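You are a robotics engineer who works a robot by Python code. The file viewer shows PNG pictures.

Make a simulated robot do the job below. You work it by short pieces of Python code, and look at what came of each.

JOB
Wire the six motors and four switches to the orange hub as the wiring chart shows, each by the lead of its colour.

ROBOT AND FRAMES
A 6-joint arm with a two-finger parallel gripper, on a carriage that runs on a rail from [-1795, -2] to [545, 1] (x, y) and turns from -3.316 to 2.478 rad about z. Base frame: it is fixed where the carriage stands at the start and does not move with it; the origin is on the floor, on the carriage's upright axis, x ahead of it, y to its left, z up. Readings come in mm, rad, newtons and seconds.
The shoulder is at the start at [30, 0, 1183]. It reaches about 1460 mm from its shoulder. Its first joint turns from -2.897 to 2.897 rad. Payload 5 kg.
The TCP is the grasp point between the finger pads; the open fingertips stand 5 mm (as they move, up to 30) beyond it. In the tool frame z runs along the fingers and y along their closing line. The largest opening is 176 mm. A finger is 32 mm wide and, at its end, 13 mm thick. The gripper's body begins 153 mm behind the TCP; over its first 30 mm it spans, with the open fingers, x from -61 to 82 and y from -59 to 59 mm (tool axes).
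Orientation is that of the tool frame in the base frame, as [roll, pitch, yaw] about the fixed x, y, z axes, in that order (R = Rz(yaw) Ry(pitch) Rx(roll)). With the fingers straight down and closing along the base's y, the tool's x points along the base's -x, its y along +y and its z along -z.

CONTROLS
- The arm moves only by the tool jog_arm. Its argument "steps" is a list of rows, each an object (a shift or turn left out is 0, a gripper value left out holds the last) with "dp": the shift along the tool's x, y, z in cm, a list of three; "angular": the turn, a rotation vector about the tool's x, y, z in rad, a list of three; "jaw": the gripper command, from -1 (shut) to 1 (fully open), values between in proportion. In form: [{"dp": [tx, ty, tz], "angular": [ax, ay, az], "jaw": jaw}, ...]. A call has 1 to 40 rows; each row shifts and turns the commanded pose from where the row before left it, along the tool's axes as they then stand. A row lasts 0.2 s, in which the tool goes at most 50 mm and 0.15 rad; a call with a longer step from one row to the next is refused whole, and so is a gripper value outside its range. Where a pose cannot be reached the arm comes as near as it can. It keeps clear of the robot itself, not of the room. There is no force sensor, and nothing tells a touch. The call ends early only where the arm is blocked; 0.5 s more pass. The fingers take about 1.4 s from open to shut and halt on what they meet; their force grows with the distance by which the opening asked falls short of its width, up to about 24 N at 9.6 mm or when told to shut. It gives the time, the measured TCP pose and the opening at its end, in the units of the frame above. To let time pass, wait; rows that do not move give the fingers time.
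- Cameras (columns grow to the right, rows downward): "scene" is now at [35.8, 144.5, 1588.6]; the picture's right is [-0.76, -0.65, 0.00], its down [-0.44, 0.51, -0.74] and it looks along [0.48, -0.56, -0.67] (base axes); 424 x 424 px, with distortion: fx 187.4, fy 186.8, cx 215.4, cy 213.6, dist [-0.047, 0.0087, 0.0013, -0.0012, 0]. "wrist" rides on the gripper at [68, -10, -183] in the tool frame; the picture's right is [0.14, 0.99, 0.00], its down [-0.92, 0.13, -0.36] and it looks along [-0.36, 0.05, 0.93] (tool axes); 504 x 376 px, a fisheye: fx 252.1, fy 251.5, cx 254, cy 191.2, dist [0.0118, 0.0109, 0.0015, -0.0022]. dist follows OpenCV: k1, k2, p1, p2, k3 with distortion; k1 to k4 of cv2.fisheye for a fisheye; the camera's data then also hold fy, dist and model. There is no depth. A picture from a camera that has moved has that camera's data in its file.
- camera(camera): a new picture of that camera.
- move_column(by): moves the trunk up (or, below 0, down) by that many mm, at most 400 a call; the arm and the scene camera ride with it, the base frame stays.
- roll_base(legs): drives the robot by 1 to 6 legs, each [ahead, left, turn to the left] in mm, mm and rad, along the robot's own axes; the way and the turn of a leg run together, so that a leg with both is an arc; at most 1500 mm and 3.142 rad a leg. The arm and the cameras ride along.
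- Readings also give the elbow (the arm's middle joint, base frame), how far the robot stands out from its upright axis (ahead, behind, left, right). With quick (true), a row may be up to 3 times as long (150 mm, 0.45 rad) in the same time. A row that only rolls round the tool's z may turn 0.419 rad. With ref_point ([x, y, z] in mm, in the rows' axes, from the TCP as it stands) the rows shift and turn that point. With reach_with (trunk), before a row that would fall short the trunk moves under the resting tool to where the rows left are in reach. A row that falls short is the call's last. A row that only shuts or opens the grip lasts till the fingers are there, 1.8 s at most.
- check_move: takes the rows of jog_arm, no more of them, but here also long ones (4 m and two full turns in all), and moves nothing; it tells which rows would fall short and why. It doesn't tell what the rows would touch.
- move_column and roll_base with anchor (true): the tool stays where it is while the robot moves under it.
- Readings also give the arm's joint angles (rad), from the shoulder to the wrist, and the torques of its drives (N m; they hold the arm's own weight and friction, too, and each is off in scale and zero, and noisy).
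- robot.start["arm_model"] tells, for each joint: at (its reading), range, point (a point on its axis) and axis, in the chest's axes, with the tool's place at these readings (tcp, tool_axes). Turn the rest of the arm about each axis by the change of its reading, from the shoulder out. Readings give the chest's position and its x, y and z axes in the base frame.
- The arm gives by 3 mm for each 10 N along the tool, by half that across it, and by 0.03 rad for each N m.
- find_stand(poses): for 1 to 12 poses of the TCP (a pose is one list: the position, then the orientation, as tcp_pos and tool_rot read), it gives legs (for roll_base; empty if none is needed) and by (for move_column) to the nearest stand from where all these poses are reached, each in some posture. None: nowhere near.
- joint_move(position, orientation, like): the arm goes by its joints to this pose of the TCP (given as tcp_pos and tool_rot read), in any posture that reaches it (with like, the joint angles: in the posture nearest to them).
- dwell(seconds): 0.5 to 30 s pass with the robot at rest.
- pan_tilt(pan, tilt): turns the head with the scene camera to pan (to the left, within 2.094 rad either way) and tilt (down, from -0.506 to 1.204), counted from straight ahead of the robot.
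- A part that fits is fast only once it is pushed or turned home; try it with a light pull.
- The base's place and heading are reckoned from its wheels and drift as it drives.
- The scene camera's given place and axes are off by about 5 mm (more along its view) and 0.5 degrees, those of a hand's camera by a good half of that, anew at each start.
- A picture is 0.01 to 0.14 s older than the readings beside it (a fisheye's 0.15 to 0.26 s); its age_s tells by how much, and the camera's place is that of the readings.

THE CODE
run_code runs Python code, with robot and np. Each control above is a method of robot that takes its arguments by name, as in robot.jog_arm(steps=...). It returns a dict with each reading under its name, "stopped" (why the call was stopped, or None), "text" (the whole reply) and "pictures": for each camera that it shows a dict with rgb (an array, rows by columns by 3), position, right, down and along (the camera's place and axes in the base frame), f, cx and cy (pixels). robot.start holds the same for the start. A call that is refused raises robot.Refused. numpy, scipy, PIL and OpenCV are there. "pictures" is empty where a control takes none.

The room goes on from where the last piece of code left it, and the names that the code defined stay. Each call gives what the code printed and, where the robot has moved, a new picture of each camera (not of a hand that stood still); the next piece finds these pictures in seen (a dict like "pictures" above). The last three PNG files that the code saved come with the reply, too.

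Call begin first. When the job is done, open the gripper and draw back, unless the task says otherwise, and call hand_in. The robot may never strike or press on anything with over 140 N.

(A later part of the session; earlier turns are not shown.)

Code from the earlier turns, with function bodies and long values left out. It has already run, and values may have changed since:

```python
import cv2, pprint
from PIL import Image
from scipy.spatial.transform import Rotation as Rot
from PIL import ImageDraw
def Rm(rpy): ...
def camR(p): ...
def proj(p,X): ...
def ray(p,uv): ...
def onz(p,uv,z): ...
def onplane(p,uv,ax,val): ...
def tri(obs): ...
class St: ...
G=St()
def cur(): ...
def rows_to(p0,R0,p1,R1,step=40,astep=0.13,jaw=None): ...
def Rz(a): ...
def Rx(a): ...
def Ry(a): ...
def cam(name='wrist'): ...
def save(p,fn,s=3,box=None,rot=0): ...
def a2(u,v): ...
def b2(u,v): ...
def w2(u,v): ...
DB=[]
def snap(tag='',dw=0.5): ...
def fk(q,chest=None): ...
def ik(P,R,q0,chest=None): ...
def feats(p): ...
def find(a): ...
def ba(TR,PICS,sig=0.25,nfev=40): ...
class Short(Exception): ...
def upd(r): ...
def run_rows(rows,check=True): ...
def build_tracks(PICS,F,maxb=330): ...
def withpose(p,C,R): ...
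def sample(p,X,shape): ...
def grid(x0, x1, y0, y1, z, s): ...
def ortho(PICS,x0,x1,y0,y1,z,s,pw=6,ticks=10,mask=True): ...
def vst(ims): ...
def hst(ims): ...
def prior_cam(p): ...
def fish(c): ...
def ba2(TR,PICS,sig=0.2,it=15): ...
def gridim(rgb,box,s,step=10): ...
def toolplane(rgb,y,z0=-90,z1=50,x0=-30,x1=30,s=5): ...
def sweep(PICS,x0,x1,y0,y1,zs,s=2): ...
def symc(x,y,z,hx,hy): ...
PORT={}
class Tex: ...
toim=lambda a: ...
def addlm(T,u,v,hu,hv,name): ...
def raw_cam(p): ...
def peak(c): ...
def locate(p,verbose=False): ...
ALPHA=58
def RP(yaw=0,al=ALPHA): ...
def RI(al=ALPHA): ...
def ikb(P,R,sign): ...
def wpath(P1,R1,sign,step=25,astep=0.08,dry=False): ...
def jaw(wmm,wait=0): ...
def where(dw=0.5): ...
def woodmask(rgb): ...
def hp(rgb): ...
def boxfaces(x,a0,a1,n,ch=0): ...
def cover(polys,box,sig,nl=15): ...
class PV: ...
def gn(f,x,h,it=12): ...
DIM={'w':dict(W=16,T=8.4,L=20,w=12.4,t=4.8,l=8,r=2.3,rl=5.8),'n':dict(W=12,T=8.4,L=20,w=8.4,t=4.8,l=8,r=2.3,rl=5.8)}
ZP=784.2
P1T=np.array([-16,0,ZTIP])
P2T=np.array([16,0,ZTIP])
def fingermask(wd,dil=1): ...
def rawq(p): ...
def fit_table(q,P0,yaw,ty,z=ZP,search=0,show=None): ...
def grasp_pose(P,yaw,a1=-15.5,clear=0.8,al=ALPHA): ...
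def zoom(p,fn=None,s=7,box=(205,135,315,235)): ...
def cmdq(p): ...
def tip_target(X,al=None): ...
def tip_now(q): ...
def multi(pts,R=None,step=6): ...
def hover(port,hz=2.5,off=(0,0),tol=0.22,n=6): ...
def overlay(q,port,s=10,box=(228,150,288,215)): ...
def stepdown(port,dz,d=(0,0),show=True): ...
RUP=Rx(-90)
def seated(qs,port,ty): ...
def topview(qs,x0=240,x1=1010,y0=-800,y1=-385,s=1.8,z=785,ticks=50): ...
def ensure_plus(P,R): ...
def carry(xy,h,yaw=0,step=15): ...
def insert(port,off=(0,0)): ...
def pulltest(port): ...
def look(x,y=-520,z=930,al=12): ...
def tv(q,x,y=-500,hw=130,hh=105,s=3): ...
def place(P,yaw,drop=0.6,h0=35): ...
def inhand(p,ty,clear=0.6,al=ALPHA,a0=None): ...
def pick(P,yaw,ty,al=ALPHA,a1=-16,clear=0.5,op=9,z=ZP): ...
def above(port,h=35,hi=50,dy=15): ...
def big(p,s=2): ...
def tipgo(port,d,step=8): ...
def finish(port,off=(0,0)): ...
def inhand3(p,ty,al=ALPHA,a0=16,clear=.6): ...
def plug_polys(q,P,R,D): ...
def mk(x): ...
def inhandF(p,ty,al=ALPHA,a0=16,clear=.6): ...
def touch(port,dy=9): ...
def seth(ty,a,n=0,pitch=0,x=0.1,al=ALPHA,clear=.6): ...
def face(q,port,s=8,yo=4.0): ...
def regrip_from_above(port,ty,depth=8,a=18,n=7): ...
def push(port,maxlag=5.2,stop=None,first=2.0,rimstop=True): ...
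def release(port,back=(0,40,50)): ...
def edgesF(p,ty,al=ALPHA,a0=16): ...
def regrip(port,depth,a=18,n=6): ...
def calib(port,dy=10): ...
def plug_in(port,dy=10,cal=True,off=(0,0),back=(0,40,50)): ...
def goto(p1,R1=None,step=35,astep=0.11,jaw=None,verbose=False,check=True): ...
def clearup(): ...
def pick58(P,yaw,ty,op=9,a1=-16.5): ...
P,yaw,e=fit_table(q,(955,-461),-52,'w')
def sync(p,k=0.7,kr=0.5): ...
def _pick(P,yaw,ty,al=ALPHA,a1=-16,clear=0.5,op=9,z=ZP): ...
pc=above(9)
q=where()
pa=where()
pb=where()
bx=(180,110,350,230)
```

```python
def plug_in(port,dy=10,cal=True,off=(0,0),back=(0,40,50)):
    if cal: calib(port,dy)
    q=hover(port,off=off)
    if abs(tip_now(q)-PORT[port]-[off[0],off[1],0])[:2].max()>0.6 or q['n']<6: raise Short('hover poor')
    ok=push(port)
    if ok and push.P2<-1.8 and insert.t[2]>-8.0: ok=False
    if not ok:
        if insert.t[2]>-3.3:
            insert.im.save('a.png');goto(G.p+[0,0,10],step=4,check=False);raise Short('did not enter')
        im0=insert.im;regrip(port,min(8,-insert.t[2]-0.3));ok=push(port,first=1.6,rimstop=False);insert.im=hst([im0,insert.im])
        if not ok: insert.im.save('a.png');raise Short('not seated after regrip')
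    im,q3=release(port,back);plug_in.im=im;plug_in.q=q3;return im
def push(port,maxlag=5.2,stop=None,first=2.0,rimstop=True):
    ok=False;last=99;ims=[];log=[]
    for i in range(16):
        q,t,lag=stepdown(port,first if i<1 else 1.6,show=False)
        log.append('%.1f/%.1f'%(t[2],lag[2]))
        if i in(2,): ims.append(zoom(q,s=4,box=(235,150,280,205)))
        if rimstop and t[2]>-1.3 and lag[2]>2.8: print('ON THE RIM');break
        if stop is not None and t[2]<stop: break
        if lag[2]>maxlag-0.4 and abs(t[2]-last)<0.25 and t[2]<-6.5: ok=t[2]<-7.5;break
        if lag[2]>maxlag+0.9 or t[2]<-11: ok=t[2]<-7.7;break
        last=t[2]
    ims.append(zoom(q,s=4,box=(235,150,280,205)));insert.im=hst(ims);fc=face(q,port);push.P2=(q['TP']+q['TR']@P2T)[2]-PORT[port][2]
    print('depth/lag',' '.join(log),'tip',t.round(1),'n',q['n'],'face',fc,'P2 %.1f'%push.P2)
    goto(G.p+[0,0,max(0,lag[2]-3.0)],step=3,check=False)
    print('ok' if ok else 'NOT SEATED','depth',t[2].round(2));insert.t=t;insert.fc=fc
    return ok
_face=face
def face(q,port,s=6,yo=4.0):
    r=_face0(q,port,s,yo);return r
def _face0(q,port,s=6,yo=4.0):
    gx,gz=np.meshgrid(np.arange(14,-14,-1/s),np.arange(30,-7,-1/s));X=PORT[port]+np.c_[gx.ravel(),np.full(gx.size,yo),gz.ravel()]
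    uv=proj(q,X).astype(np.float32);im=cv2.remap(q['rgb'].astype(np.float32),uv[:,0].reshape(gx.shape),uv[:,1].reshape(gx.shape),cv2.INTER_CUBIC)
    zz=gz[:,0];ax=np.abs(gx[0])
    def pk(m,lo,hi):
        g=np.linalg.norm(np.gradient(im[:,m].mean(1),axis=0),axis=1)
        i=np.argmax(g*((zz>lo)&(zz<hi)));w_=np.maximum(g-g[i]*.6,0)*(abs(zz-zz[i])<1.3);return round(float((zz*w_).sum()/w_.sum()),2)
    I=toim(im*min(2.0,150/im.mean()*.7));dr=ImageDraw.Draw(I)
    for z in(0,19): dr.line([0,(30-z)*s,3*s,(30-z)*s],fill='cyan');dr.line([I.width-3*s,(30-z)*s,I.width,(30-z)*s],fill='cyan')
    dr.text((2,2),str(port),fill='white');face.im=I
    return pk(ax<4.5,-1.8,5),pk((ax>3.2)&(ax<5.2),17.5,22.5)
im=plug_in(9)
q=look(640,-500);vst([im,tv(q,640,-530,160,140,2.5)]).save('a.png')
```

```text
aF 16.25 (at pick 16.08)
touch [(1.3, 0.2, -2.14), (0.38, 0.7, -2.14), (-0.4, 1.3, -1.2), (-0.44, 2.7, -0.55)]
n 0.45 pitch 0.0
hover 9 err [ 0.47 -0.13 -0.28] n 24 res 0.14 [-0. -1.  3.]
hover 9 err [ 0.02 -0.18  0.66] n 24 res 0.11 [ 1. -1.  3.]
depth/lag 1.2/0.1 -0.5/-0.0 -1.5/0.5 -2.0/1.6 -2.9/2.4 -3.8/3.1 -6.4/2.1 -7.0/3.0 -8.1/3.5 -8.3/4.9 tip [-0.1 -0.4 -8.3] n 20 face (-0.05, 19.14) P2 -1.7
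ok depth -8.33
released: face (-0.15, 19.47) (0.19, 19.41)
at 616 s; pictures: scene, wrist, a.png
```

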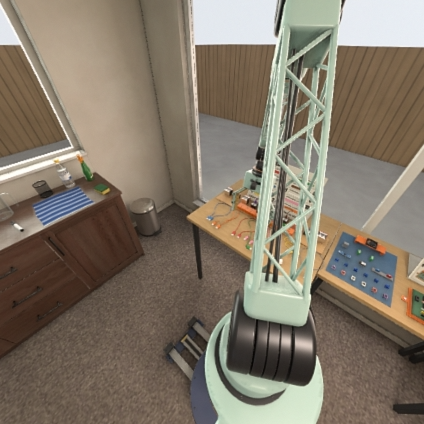

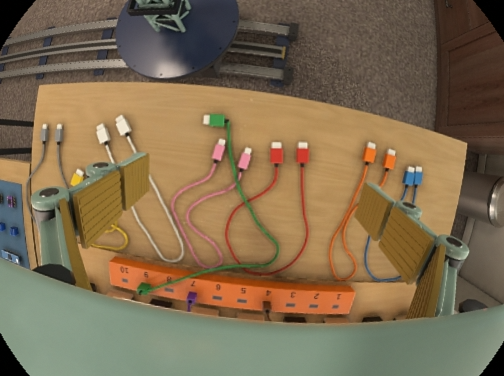

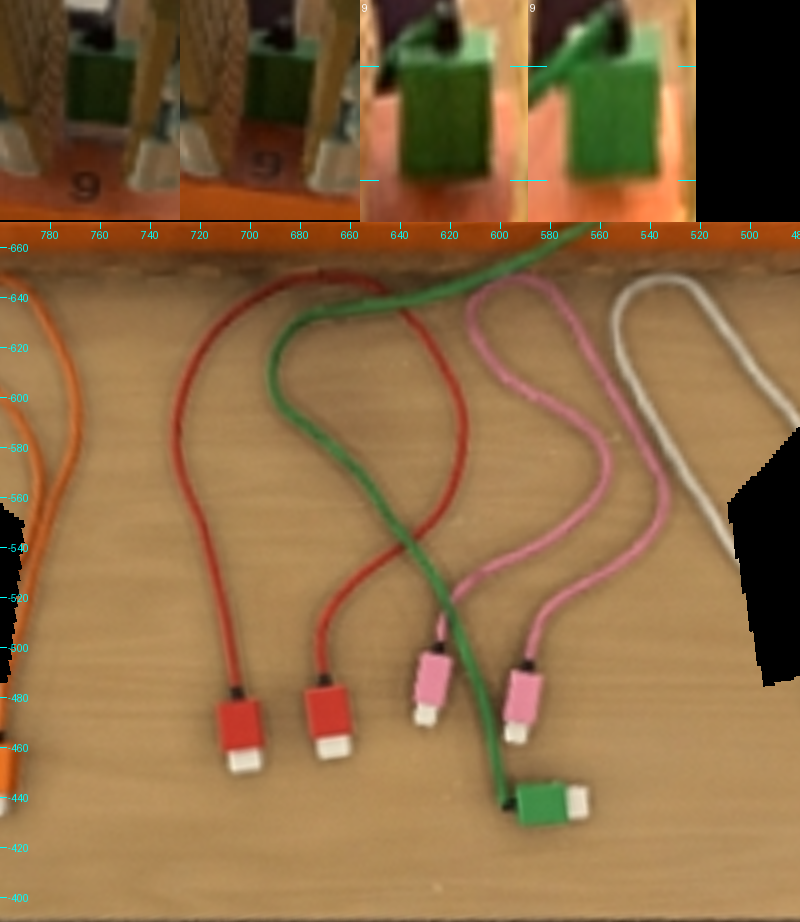

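```python
P,yaw,e=fit_table(q,(573,-438),92,'w');print(P,yaw,e)
jaw(22);ensure_plus([620,-440,900],RP(50,30))
pick58(P,yaw,'w',op=6)
goto([610,-450,930],RP(60,45),step=15)
goto([600,-520,1020],RP(0,25),step=15)
wpath([580,-680,1130],RI(),-1,step=15);pa=snap()
seth('w',G.aF);T,R=tip_target(PORT['F']+[0,0,35])
goto(T+[0,-55,170],R,step=15);goto(T+[0,-45,60],R,step=12);pb=snap();goto(T+[0,0,10],R,step=10);pc=where()
vst([pick.im,hst([big(pa,1),big(pb,1)]),big(pc)]).save('a.png')
```

```text
[ 573.46491811 -438.04119399  784.2       ] 90.55964206033777 10.233895670813641
pre [ 573.3 -437.7  784.2] 91.7 7.5
down: P1z 780.7 dtq [-0.03 -0.17]
grip w 16.1 a 16.59 x -0.86 e 7.7
lifted w 16.1 a 16.67 x 0.01
aF 16.81
at 648 s; pictures: scene, wrist, a.png
```

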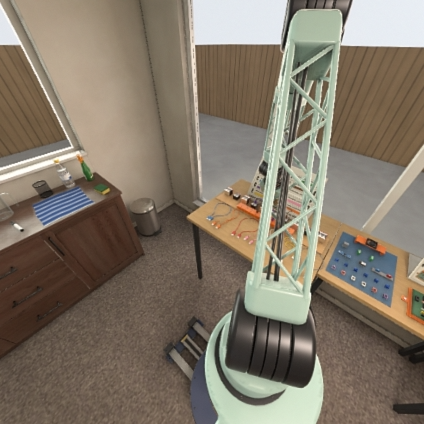

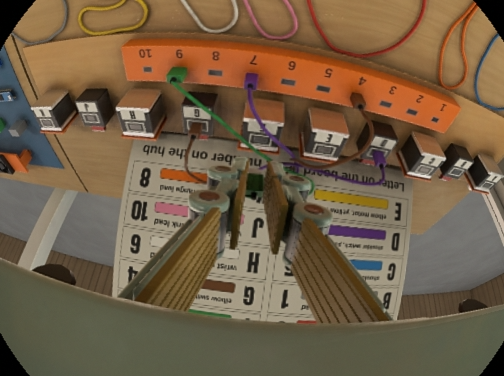

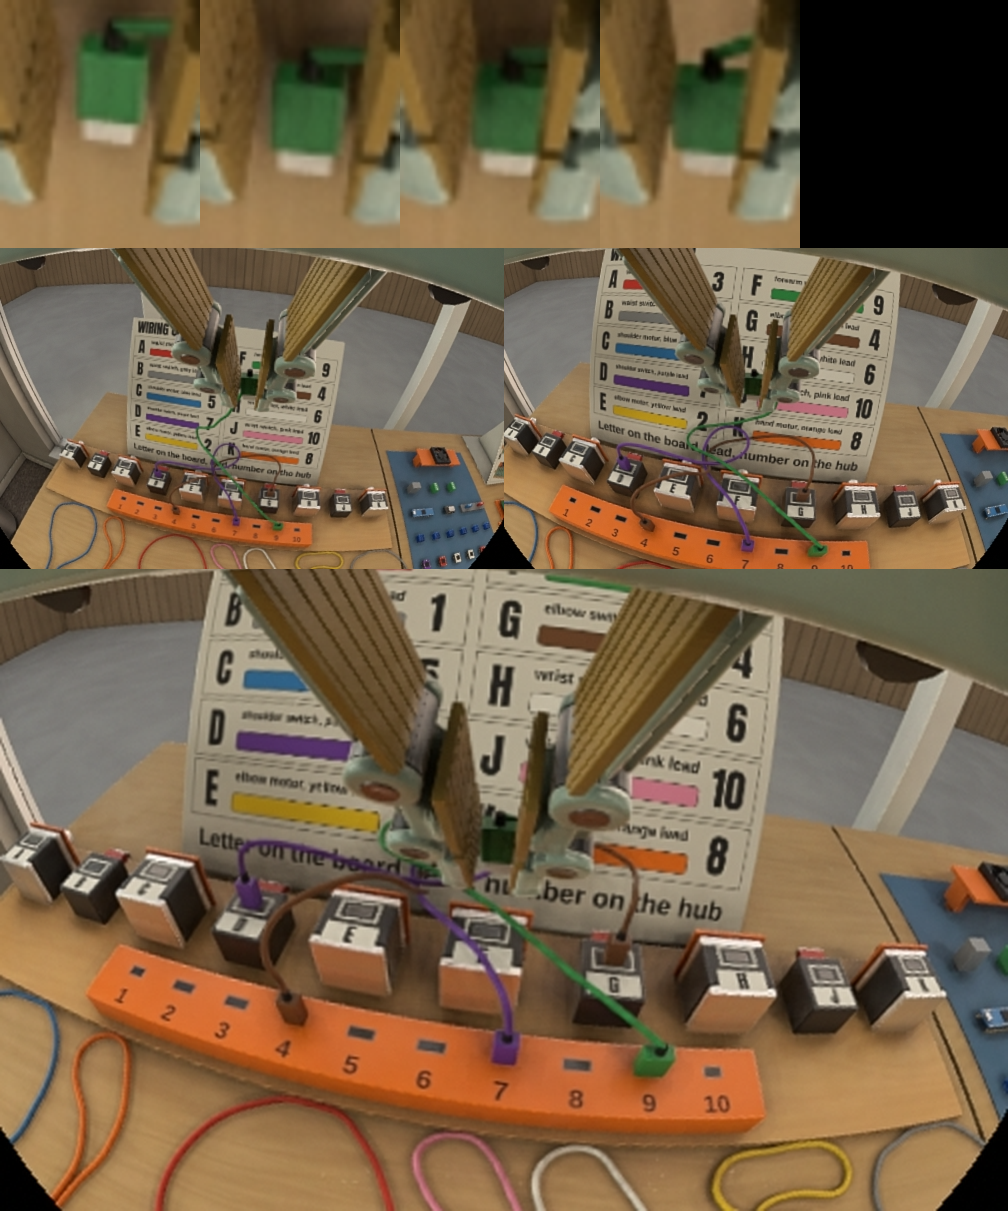

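```python
q=where();G.bias=tip_now(q)-(G.p+G.R@(G.h['P']+G.h['R']@[0,8,0]))
tipgo('F',(25,10,60));tipgo('F',(48,28,55));tipgo('F',(48,28,8));pa=where();tipgo('F',(-6,12,6),6);tipgo('F',(0,10,8));pb=where()
bx=(170,110,340,240)
hst([zoom(p,s=4,box=bx) for p in(pa,pb)]).save('a.png')
```

```text
at 657 s; pictures: scene, wrist, a.png
```

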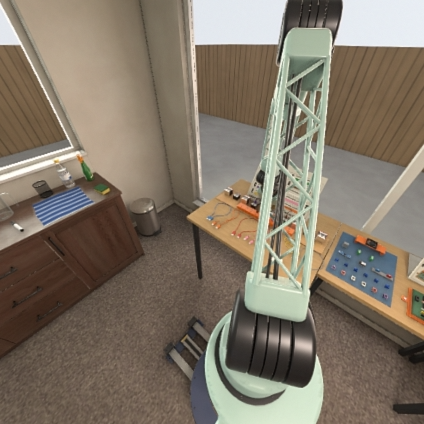

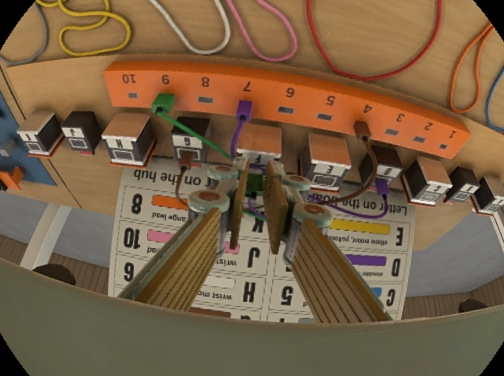

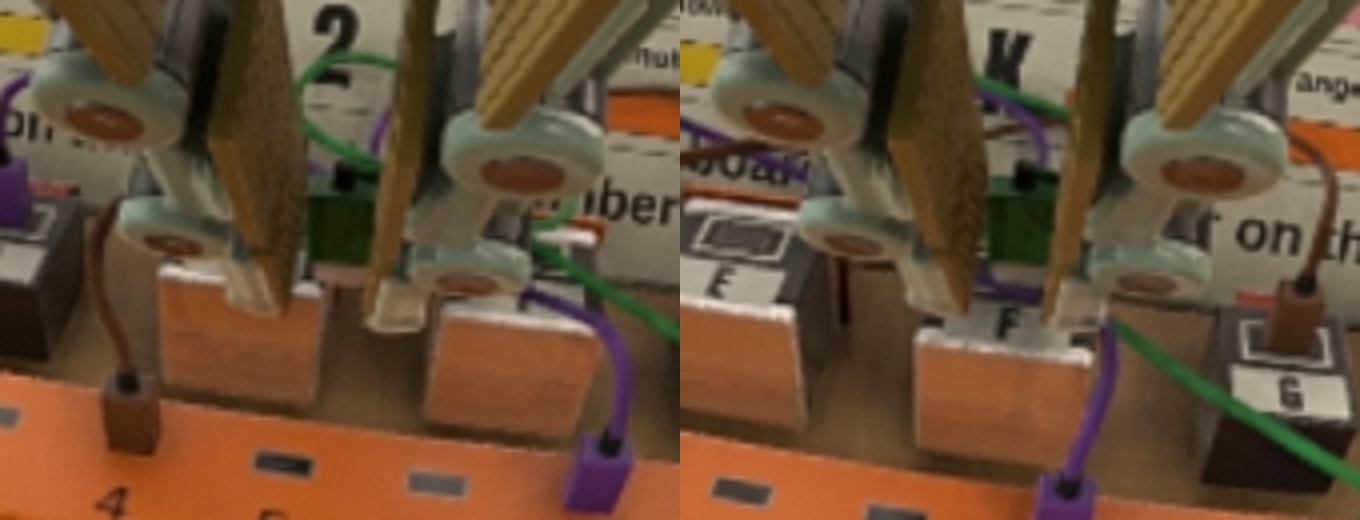

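```python
tipgo('F',(0,12,14));tipgo('F',(0,33,12));tipgo('F',(0,33,2));pa=where();print(tip_now(pa)-PORT['F'])
tipgo('F',(0,-8,2),4);pm=where();print(tip_now(pm)-PORT['F']);tipgo('F',(0,14,2),4);tipgo('F',(0,14,6));pb=where()
bx=(195,120,315,230)
hst([zoom(p,s=4,box=bx) for p in(pa,pm,pb)]).save('a.png')
```

```text
[ 0.3280217  32.93698014  0.98481429]
[-0.57215513 -8.84792357  1.04314414]
at 665 s; pictures: scene, wrist, a.png
```

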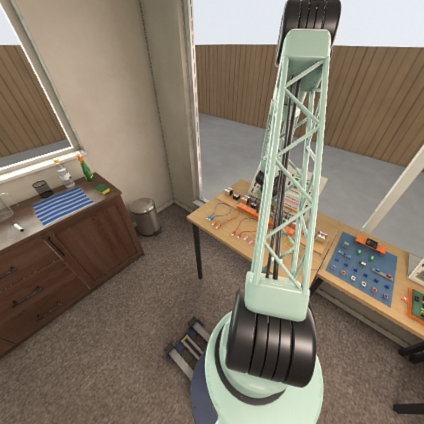

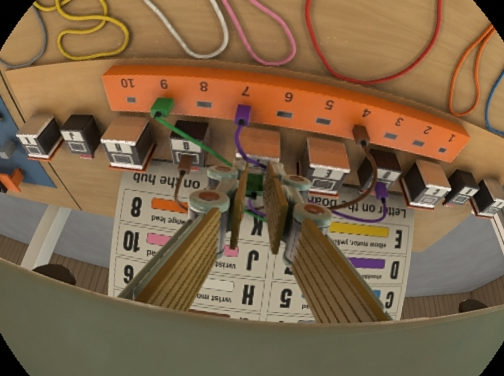

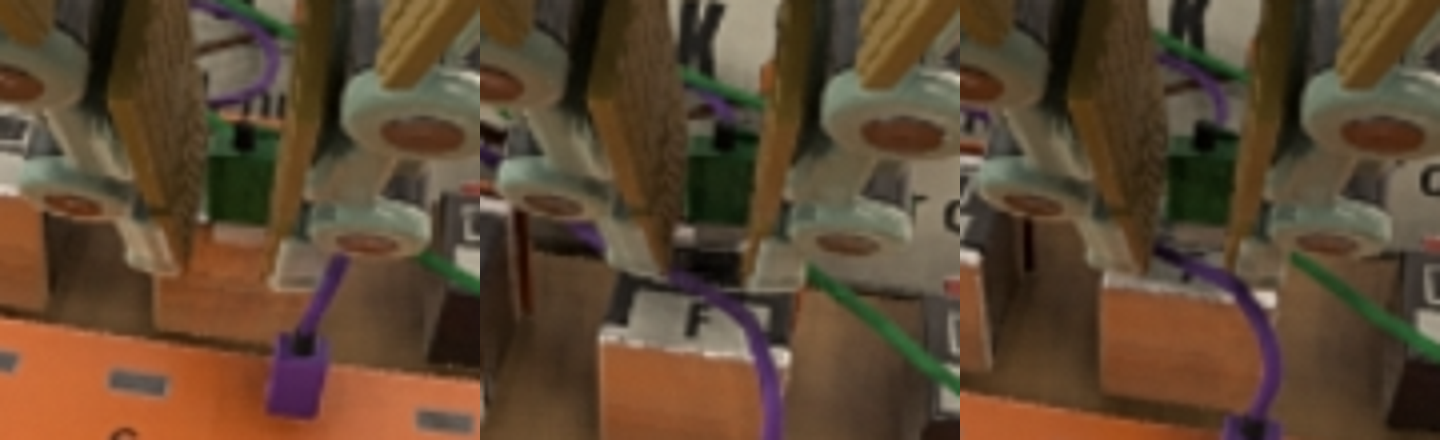

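```python
tipgo('F',(0,14,14));tipgo('F',(0,-9,14))
im=plug_in('F',dy=-9);vst([im,big(plug_in.q,1.8)]).save('a.png')
```

```text
aF 16.44 (at pick 16.81)
touch [(2.76, 1.7, -0.62), (2.46, 2.8, -0.46)]
n -2.56 pitch 0.0
hover F err [-0.04  0.07  0.06] n 46 res 0.1 [-1.  2. -3.]
depth/lag 0.5/-0.0 -0.8/0.2 -2.7/-0.1 -3.1/1.1 -3.2/2.6 -3.3/4.1 -3.5/5.6 -3.6/7.0 tip [ 0.3 -0.9 -3.6] n 45 face (5.13, 20.06) P2 5.9
NOT SEATED depth -3.59
regrip err [-0.11 -0.2   0.18] (-1.39, 17.23) w 15.9
depth/lag -4.3/0.4 -5.0/1.3 -5.8/2.1 -6.7/2.8 -7.6/3.5 -9.2/3.6 -10.3/4.0 -10.8/5.1 -10.7/6.8 tip [  0.2   0.3 -10.7] n 43 face (-0.87, 23.24) P2 -1.7
ok depth -10.67
released: face (-1.36, 21.71) (-0.87, 21.93)
at 707 s; pictures: scene, wrist, a.png
```

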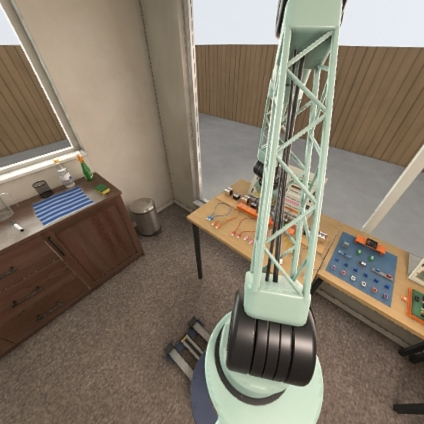

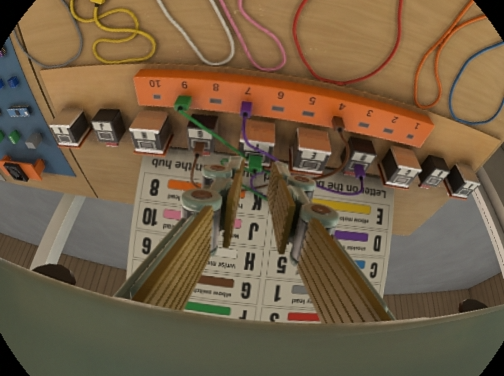

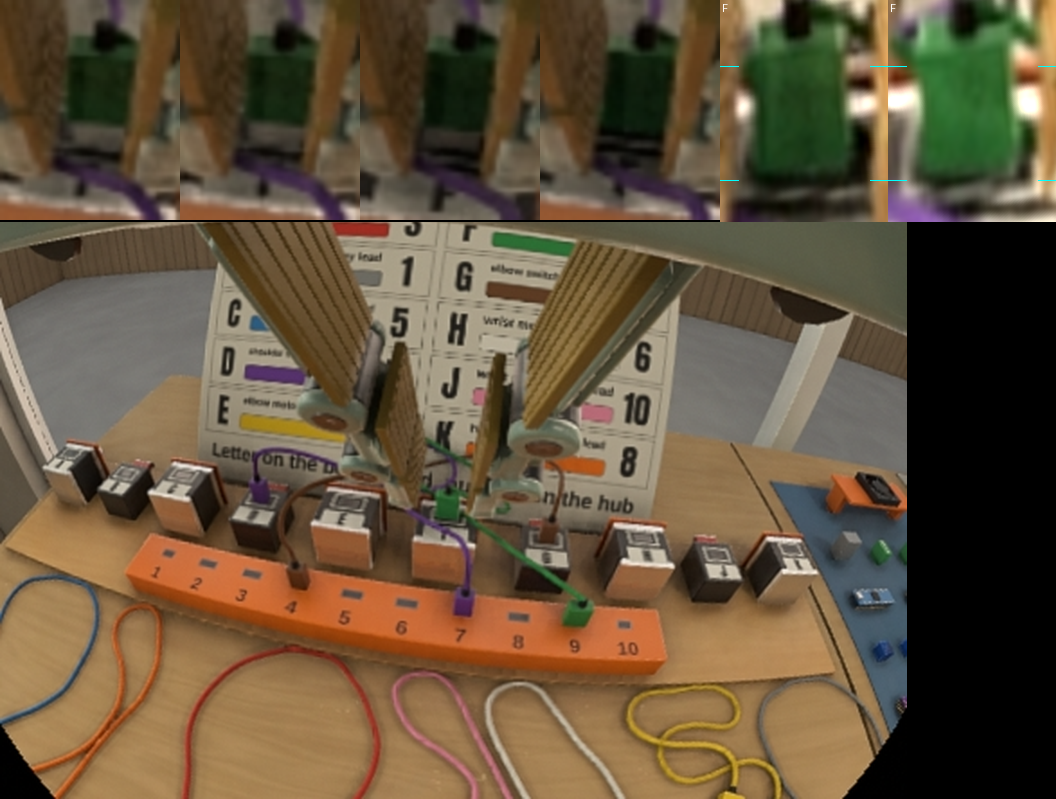

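```python
def crop3(q,X,r=30,s=8):
    c=np.round(proj(q,X)[0]).astype(int);box=(c[0]-r,c[1]-r,c[0]+r,c[1]+r)
    im=Image.fromarray(q['rgb']).crop(box).resize((2*r*s,2*r*s),Image.BICUBIC);return im,box
def inspect(q,port,ty,r=26,s=8,wire=True):
    im,box=crop3(q,PORT[port]+[0,0,10],r,s);im=im.point(lambda v:min(255,int(255*(v/255)**0.75)))
    if wire:
        dr=ImageDraw.Draw(im)
        for l,uv in plug_polys(q,PORT[port],RUP,dict(DIM[ty],T=8,L=19.3)):
            if l<7:
                for a in uv:
                    u=(a-box[:2]+.5)*s;dr.ellipse([u[0]-2,u[1]-2,u[0]+2,u[1]+2],fill='cyan')
    return im.rotate(180)
T0=G.p.copy();ims=[]
for dx in (130,-130):
    goto([594+dx,-700,960],RI(),step=20);goto([594+dx,-730,945],step=15);q=where();ims.append(inspect(q,'F','w'));goto([594+dx,-700,960],step=20)
ims.append(inspect(plug_in.q,'F','w'))
hst(ims).save('a.png')
```

```text
at 716 s; pictures: scene, wrist, a.png
```

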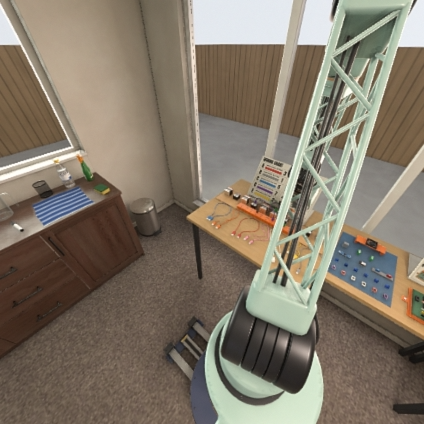

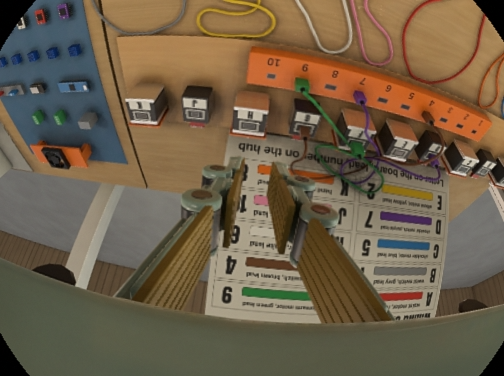

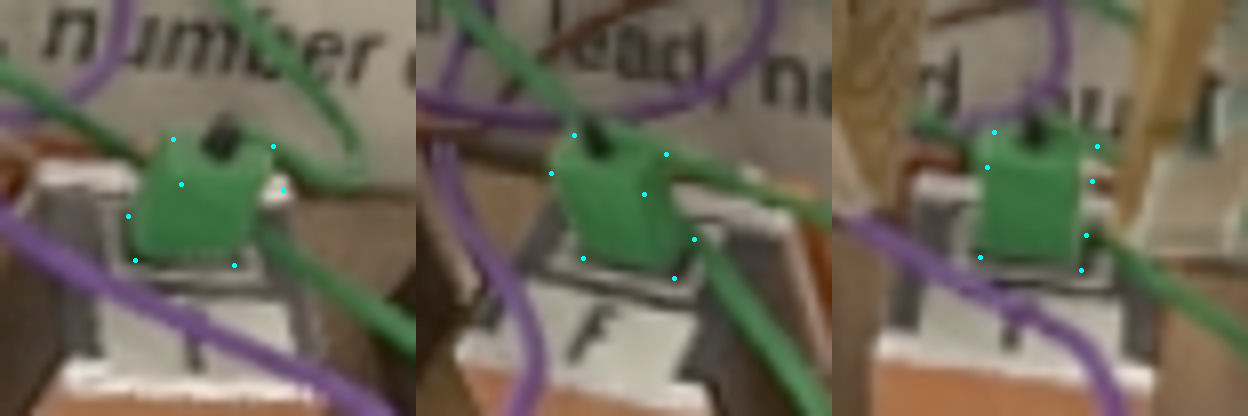

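```python
qs=[locate(DB[-2]),locate(DB[-1]),plug_in.q,locate(DB[-4]),locate(DB[-5])]
def gmask(q):
    f=q['rgb'].astype(np.float32)+8;return f
D0=dict(DIM['w'],T=8,L=19.5)
def silfit(qs,port,D,chan):
    Vs=[]
    for q in qs:
        v=PV(q,PORT[port]+[0,-1,1],RUP,dict(D,l=1),margin=3,amin=-23);f=q['rgb'].astype(np.float32)+8
        c=chan(f)[v.box[1]:v.box[3],v.box[0]:v.box[2]];v.c=c;Vs.append(v)
    def mk(x): return PORT[port]+x[:3],Rx(x[3])@Ry(x[4])@Rz(x[5])@RUP
    def f(x):
        out=[]
        for v in Vs:
            cv_=cover([a for a in plug_polys(v.q,*mk(x),D) if a[0]<7 or a[0]==13],v.box,.8);b=sum(a for l,a in cv_.items() if l<7)
            r=(b-v.c)[v.m];out.append(np.where(r<0,r*.6,r))
        return np.concatenate(out)
    x,e=gn(f,[0,0,0,0,0,0],[.3,.3,.3,1.5,1.5,2],it=20);return x,e,mk(x)
x,e,(Pf,Rf)=silfit(qs,'F',D0,lambda f:np.clip((f[...,1]/np.maximum(f[...,0],f[...,2])-1.0)/0.45,0,1));print(x.round(1),e,gn.sd.round(2))
ims=[]
for q in qs[:4]:
    im,box=crop3(q,PORT['F']+[0,0,11],18,10);im=im.point(lambda v:min(255,int(300*(v/255)**0.8)));im2=im.copy();dr=ImageDraw.Draw(im2)
    for l,uv in plug_polys(q,Pf,Rf,D0):
        if l<7: u=(uv-box[:2]+.5)*10;dr.line([tuple(a) for a in u]+[tuple(u[0])],fill='red')
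    ims.append(vst([im.rotate(180),im2.rotate(180)]))
hst(ims).save('a.png')
```

```text
[-0.1  0.8  0.4 11.4  6.2  3.9] 0.1471962 [0.05 0.11 0.07 0.48 0.23 0.52]
at 716 s; pictures: a.png
```

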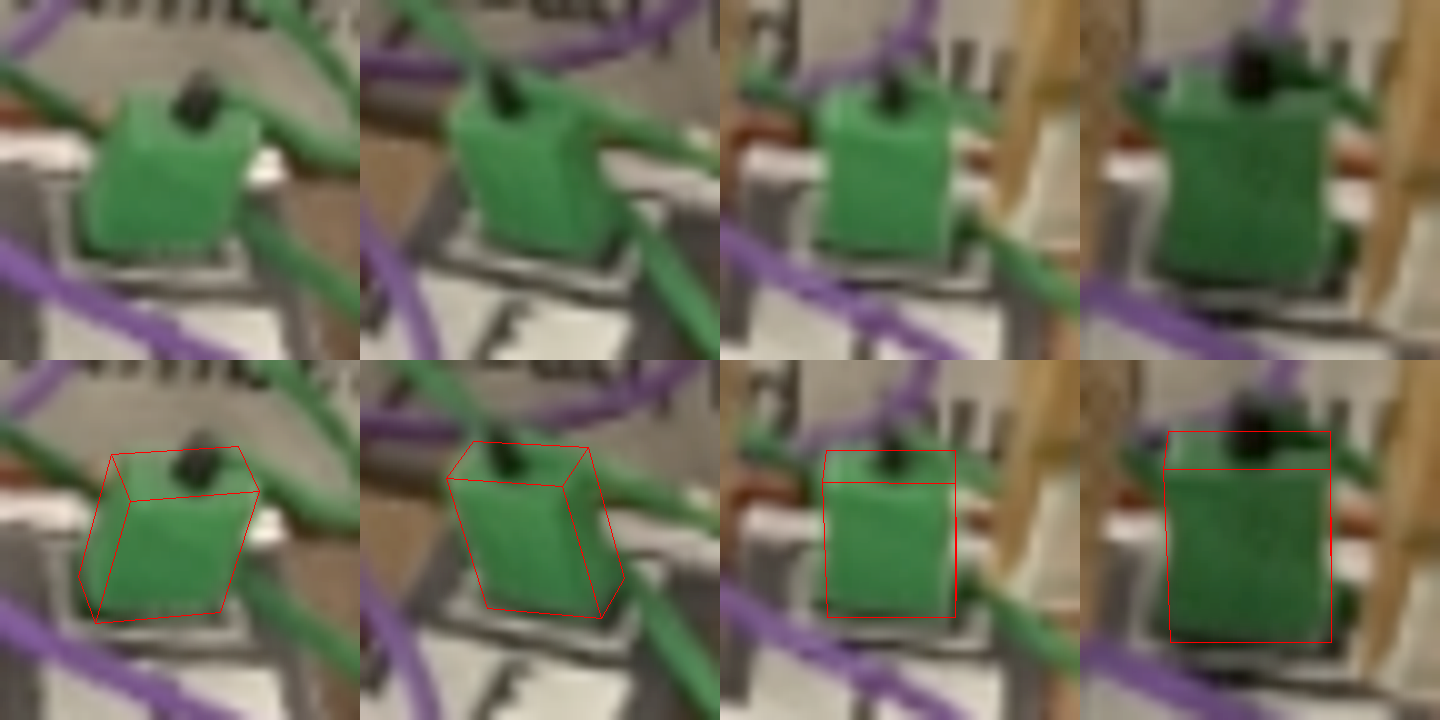

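```python
seth('w',20.5,8,0,al=53);X=PORT['F']+[0,0,-8];T,R=tip_target(X);piv=PORT['F']+[0,0,1]
def tilted(t): return piv+Rx(t)@(T-piv),Rx(t)@R
T1,R1=tilted(11)
goto([594,-690,960],step=20);goto(T1-G.bias-R1[:,2]*35,R1,step=12);q=where()
b=q['TP']-G.p;print(b.round(2),G.last['joint angles'])
goto(T1-b+[1,0,0],R1,step=6);q=where();print((q['TP']-T1).round(2));ims=[zoom(q,s=5,box=(230,150,285,210))]
print(jaw(0,2));q=where();ims.append(zoom(q,s=5,box=(230,150,285,210)));print(face(q,'F'),G.last['joint torques'])
for t in (8,5,2,0):
    Tt,Rt=tilted(t);goto(Tt-b,Rt,step=2,astep=.03,check=False);q=where()
    print(t,(q['TP']-Tt).round(2),(q['er']*1000).round(0),face(q,'F'),G.last['joint torques']);ims.append(zoom(q,s=5,box=(230,150,285,210)))
hst(ims).save('a.png')
```

```text
[-0.4  -1.42 -1.48] [1.11, 0.735, 0.0, 2.126, 1.0, -0.237, -0.562]
[0.72 0.36 0.21]
16.3
(-1.8, 22.23) [-3.4, -73.42, 1.59, -10.13, 1.1, -1.49, 0.3]
8 [0.77 0.46 0.8 ] [ 2. -2.  3.] (-1.6, 21.3) [-0.61, -73.62, 2.05, -9.56, 1.93, -2.04, -0.53]
5 [0.63 0.5  0.68] [ 5.  8. -7.] (-1.4, 20.05) [-2.33, -69.67, 2.53, -6.42, 0.66, -3.48, 0.89]
2 [1.39 0.56 1.13] [16.  9. -6.] (-1.61, 19.26) [0.1, -68.14, 1.77, -6.45, -1.22, -2.75, 1.2]
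0 [0.75 0.11 1.17] [9. 5. 1.] (-1.28, 19.28) [-2.51, -76.3, 3.2, -12.73, 2.8, -2.68, -1.27]
at 729 s; pictures: scene, wrist, a.png
```

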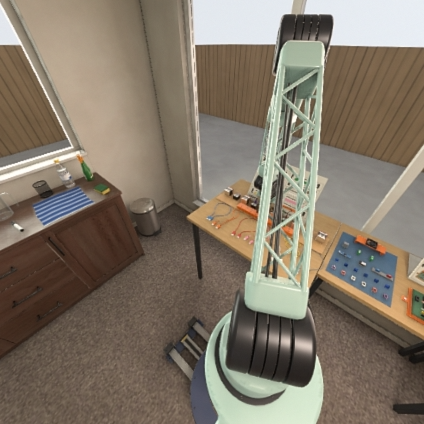

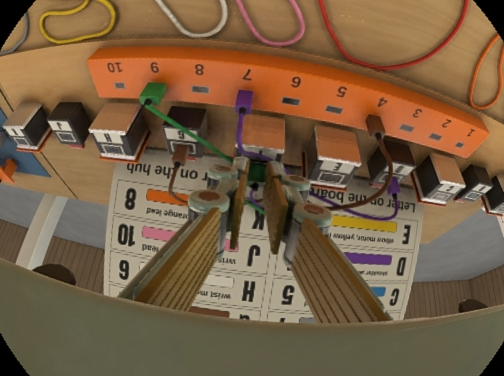

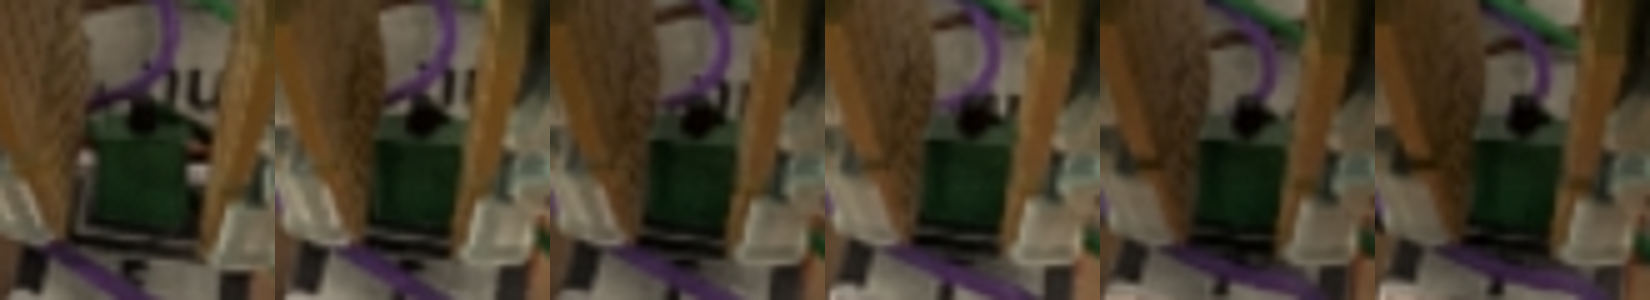

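```python
G.bias=b.copy()
push('F',first=2.5,rimstop=False);im,q3=release('F');qs=[q3]
for dx in (120,-120):
    goto([594+dx,-700,960],RI(),step=20);goto([594+dx,-730,945],step=15);qs.append(where());goto([594+dx,-700,960],step=20)
qs.append(locate(DB[-4]))
chG=lambda f:np.clip((f[...,1]/np.maximum(f[...,0],f[...,2])-1.0)/0.45,0,1)
x,e,(Pf,Rf)=silfit(qs,'F',D0,chG);print('F',x.round(1),e)
x,e,_=silfit(qs[1:3],9,D0,chG);print(9,x.round(1),e)
vst([im,hst([inspect(q,'F','w',r=22,s=7) for q in qs])]).save('a.png')
```

```text
depth/lag -7.7/2.8 -8.1/4.0 -8.1/5.6 tip [ 0.7  0.2 -8.1] n 41 face (-0.52, 17.97) P2 1.0
ok depth -8.11
released: face (-1.57, 18.78) (-0.77, 22.06)
F [-0.5  0.1 -0.2 -3.9  5.   4.3] 0.14949921
9 [ 1.3 -1.4  2.7 -8.6 -7.9  8.5] 0.21836993
at 748 s; pictures: scene, wrist, a.png
```

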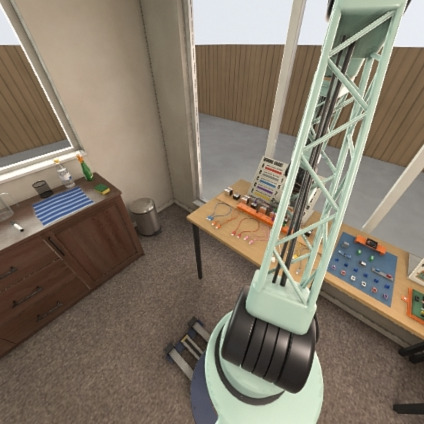

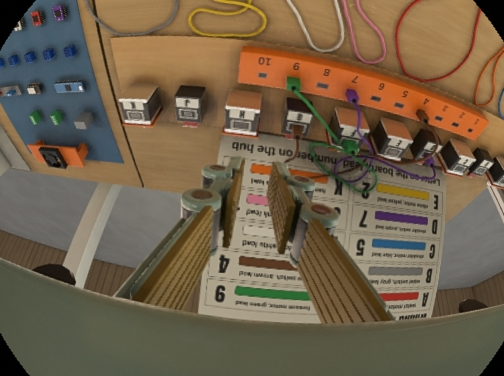

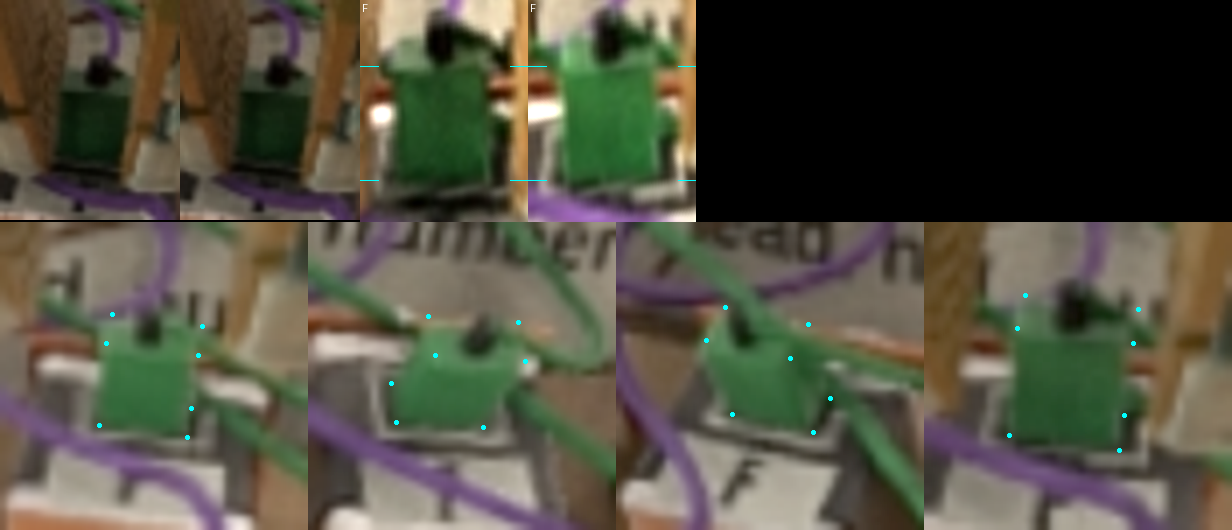

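```python
def calib(port,dy=10,dx=0):
    ty=G.h['ty'];q=where();aF=inhandF(q,ty,ALPHA,G.aF)[0];print('aF %.2f (at pick %.2f)'%(aF,G.aF))
    if abs(aF-G.aF)>1.5: raise Short('plug moved in hand')
    if abs(aF-G.aF)>0.5: aF=G.aF
    seth(ty,aF);tipgo(port,(0,dy,12));q=where();G.bias=tip_now(q)-(G.p+G.R@(G.h['P']+G.h['R']@[0,8,0]))
    z0=touch(port,dy);n=-z0*1.04;pitch=np.degrees(max(0,n-0.8)/20)
    print('n %.2f pitch %.1f'%(n,pitch))
    if n>3.5 or n<-1.0:
        zoom(DB[-1],'a.png',s=6);raise Short('odd touch')
    seth(ty,aF+z0,n,pitch)
clearup()
q=look(430,-520);sync(DB[-1])
P1_,y1,e=fit_table(q,(404,-548),-20,'w');P2_,y2,e2=fit_table(q,(370,-535),-22,'w');print(P1_,y1,e,P2_,y2,e2)
pick(P1_,y1,'w',al=10,a1=-17,op=7);ims=[pick.im]
carry((430,-530),110,-20);carry((600,-470),120,-30);carry((757,-425),70,-35);place((760,-428),-35)
q=look(560,-510,990);vst(ims+[tv(q,570,-520,260,140,2.2)]).save('a.png')
```

```text
[ 403.2231943  -550.34679234  784.2       ] -22.739506035204922 7.757805596019794 [ 369.94807016 -536.26267909  784.2       ] -23.344155033249116 5.8243632958783405
pre [ 404.  -550.3  784.2] -22.9 10.2
down: P1z 780.5 dtq [-1.69 -0.13]
grip w 15.7 a 17.56 x 0.21 e 10.9
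lifted w 15.7 a 17.65 x 0.27
at 782 s; pictures: scene, wrist, a.png
```

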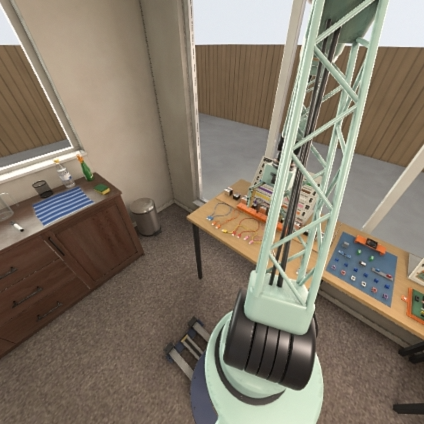

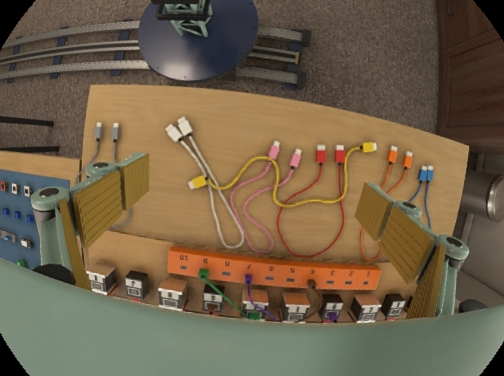

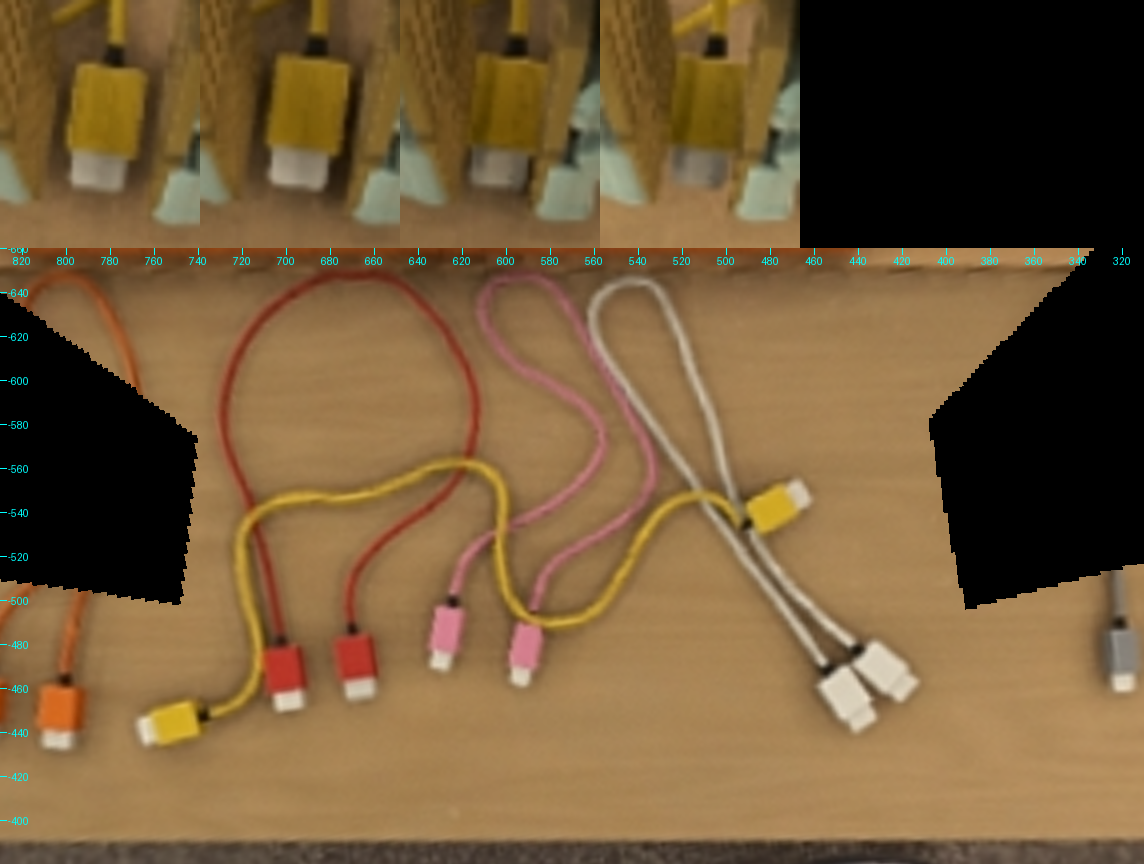

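```python
q=look(740,-470);sync(DB[-1])
P,yaw,e=fit_table(q,(759,-442),-77,'w');print(P,yaw,e)
jaw(24);ensure_plus([720,-460,900],RP(-45,30))
pick58(P,yaw,'w',op=8)
goto([720,-490,900],RP(-50,45),step=15)
goto([730,-540,940],RP(0,25),step=15)
wpath([756,-610,940],RI(),-1,step=15)
seth('w',G.aF);pc=above(2,h=30,hi=30)
vst([pick.im,big(pc)]).save('a.png')
```

```text
[ 759.30483901 -442.79231663  784.2       ] -75.12253256044801 7.1742793932419335
pre [ 759.4 -442.9  784.2] -74.5 7.8
down: P1z 780.2 dtq [ 1.74 -0.39]
grip w 16.1 a 16.19 x 0.4 e 9.1
lifted w 16.1 a 16.25 x 0.26
aF 15.44
at 808 s; pictures: scene, wrist, a.png
```

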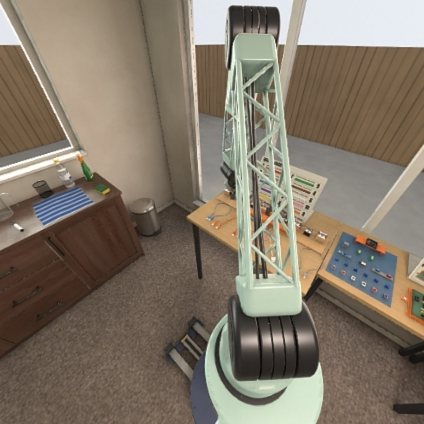

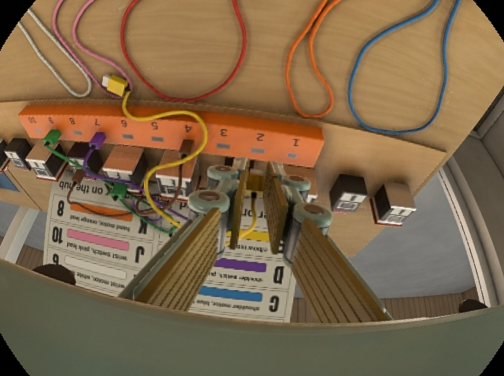

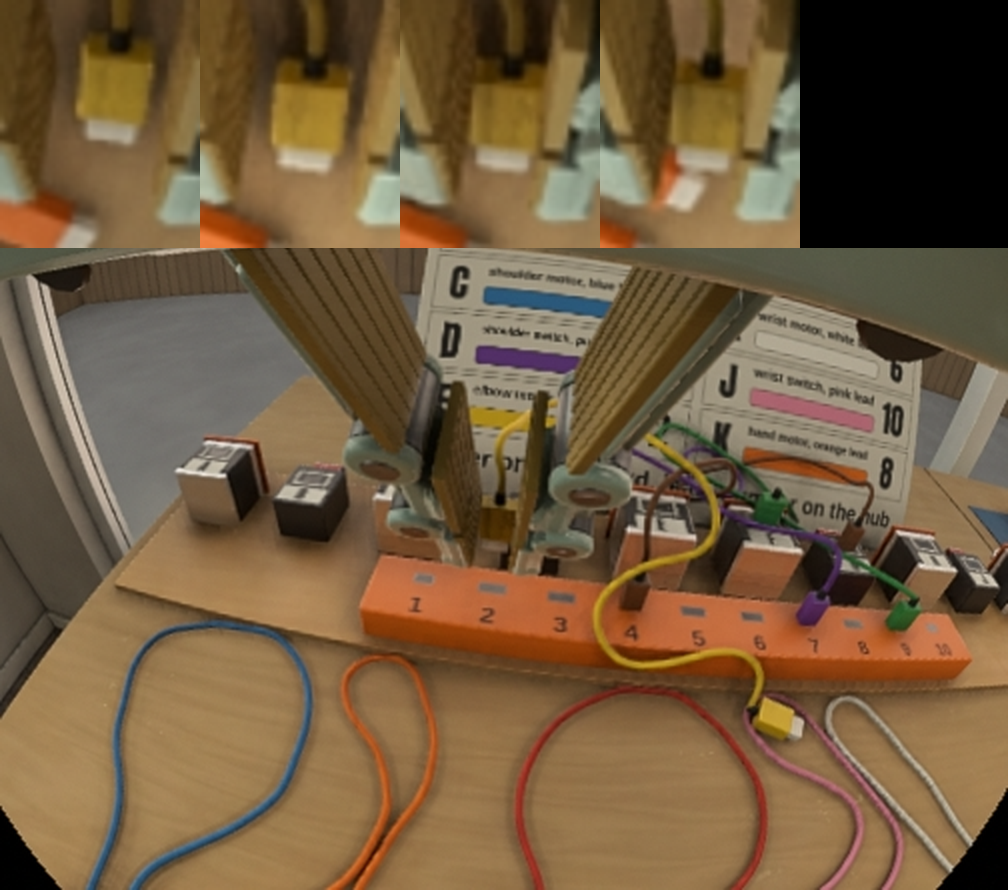

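```python
im=plug_in(2)
q=look(600,-560,960,5);vst([im,tv(q,600,-590,110,100,3.5)]).save('a.png')
```

```text
aF 15.65 (at pick 15.44)
touch [(0.71, -0.4, -1.81), (-0.3, -0.0, -1.88), (-0.28, 1.4, -0.81)]
n 0.29 pitch 0.0
hover 2 err [-0.22 -0.04 -0.69] n 25 res 0.11 [ 2. -3.  4.]
depth/lag -0.2/0.0 -1.2/0.6 -1.8/1.6 -2.6/2.3 -3.7/2.9 -5.5/2.7 -6.0/3.8 -7.7/3.7 -8.0/5.0 -8.0/6.6 tip [-0.3 -0.8 -8. ] n 22 face (0.21, 19.07) P2 -1.8
ok depth -8.0
released: face (-0.18, 19.08) (0.54, 19.3)
at 843 s; pictures: scene, wrist, a.png
```

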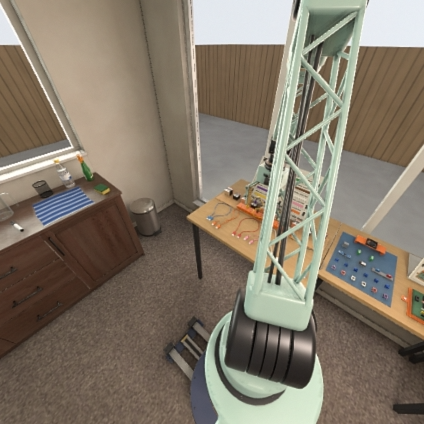

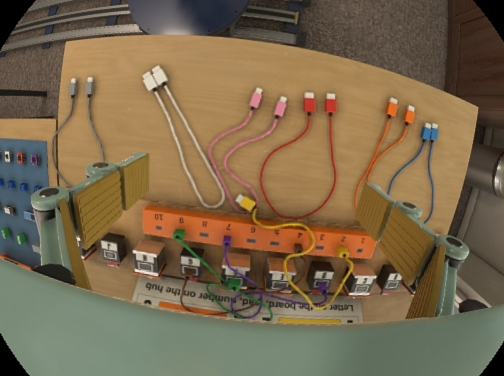

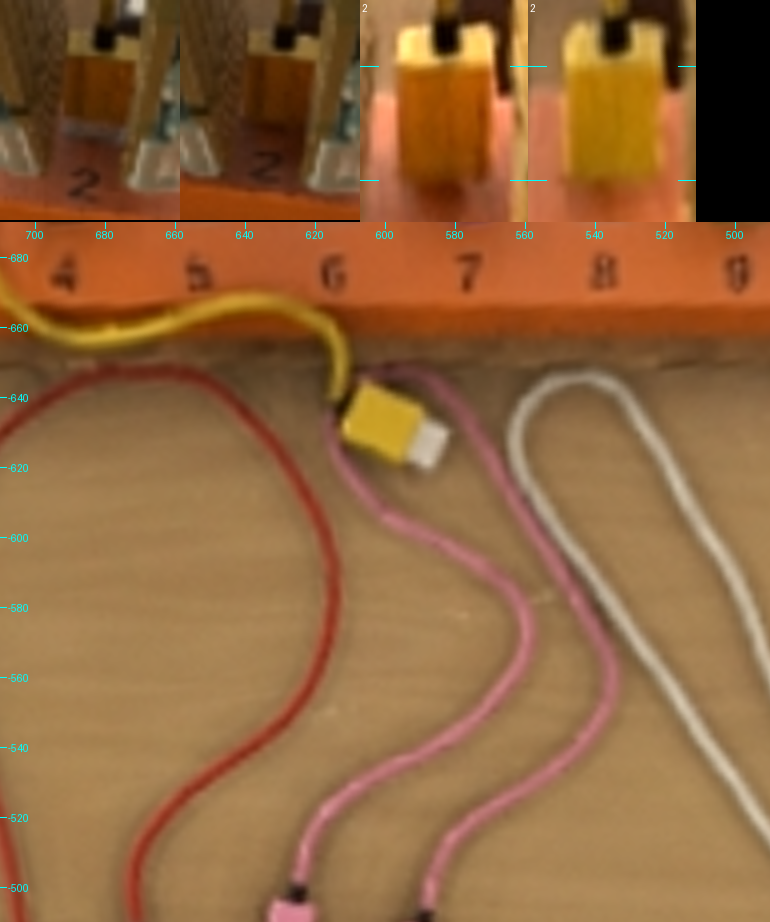

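```python
qq=locate(DB[-1]);P,yaw,e=fit_table(qq,(591,-628),66,'w');print(P,yaw,e,qq['n'])
jaw(22);gp,gR=grasp_pose(P,yaw,-9,6.4,0);G.a0=9
goto([600,-590,930],gR);goto(gp+[0,0,45],gR,step=15);p=snap();sync(p,0.8);goto(gp+[0,0,30],gR,step=5)
q=where();print(q['n'],(q['TP']-G.p).round(2),fit_table(q,P,yaw,'w'))
G.p=q['TP'].copy()
zoom(q,'a.png',s=6,box=(200,130,330,240))
```

```text
[ 590.95247091 -628.80415174  784.2       ] 65.75770988989112 11.713880522791472 25
20 [-0.26  0.04 -0.25] (array([ 591.17789838, -628.73762614,  784.2       ]), np.float64(65.39852063064039), np.float64(11.855017526518742))
at 851 s; pictures: scene, wrist, a.png
```

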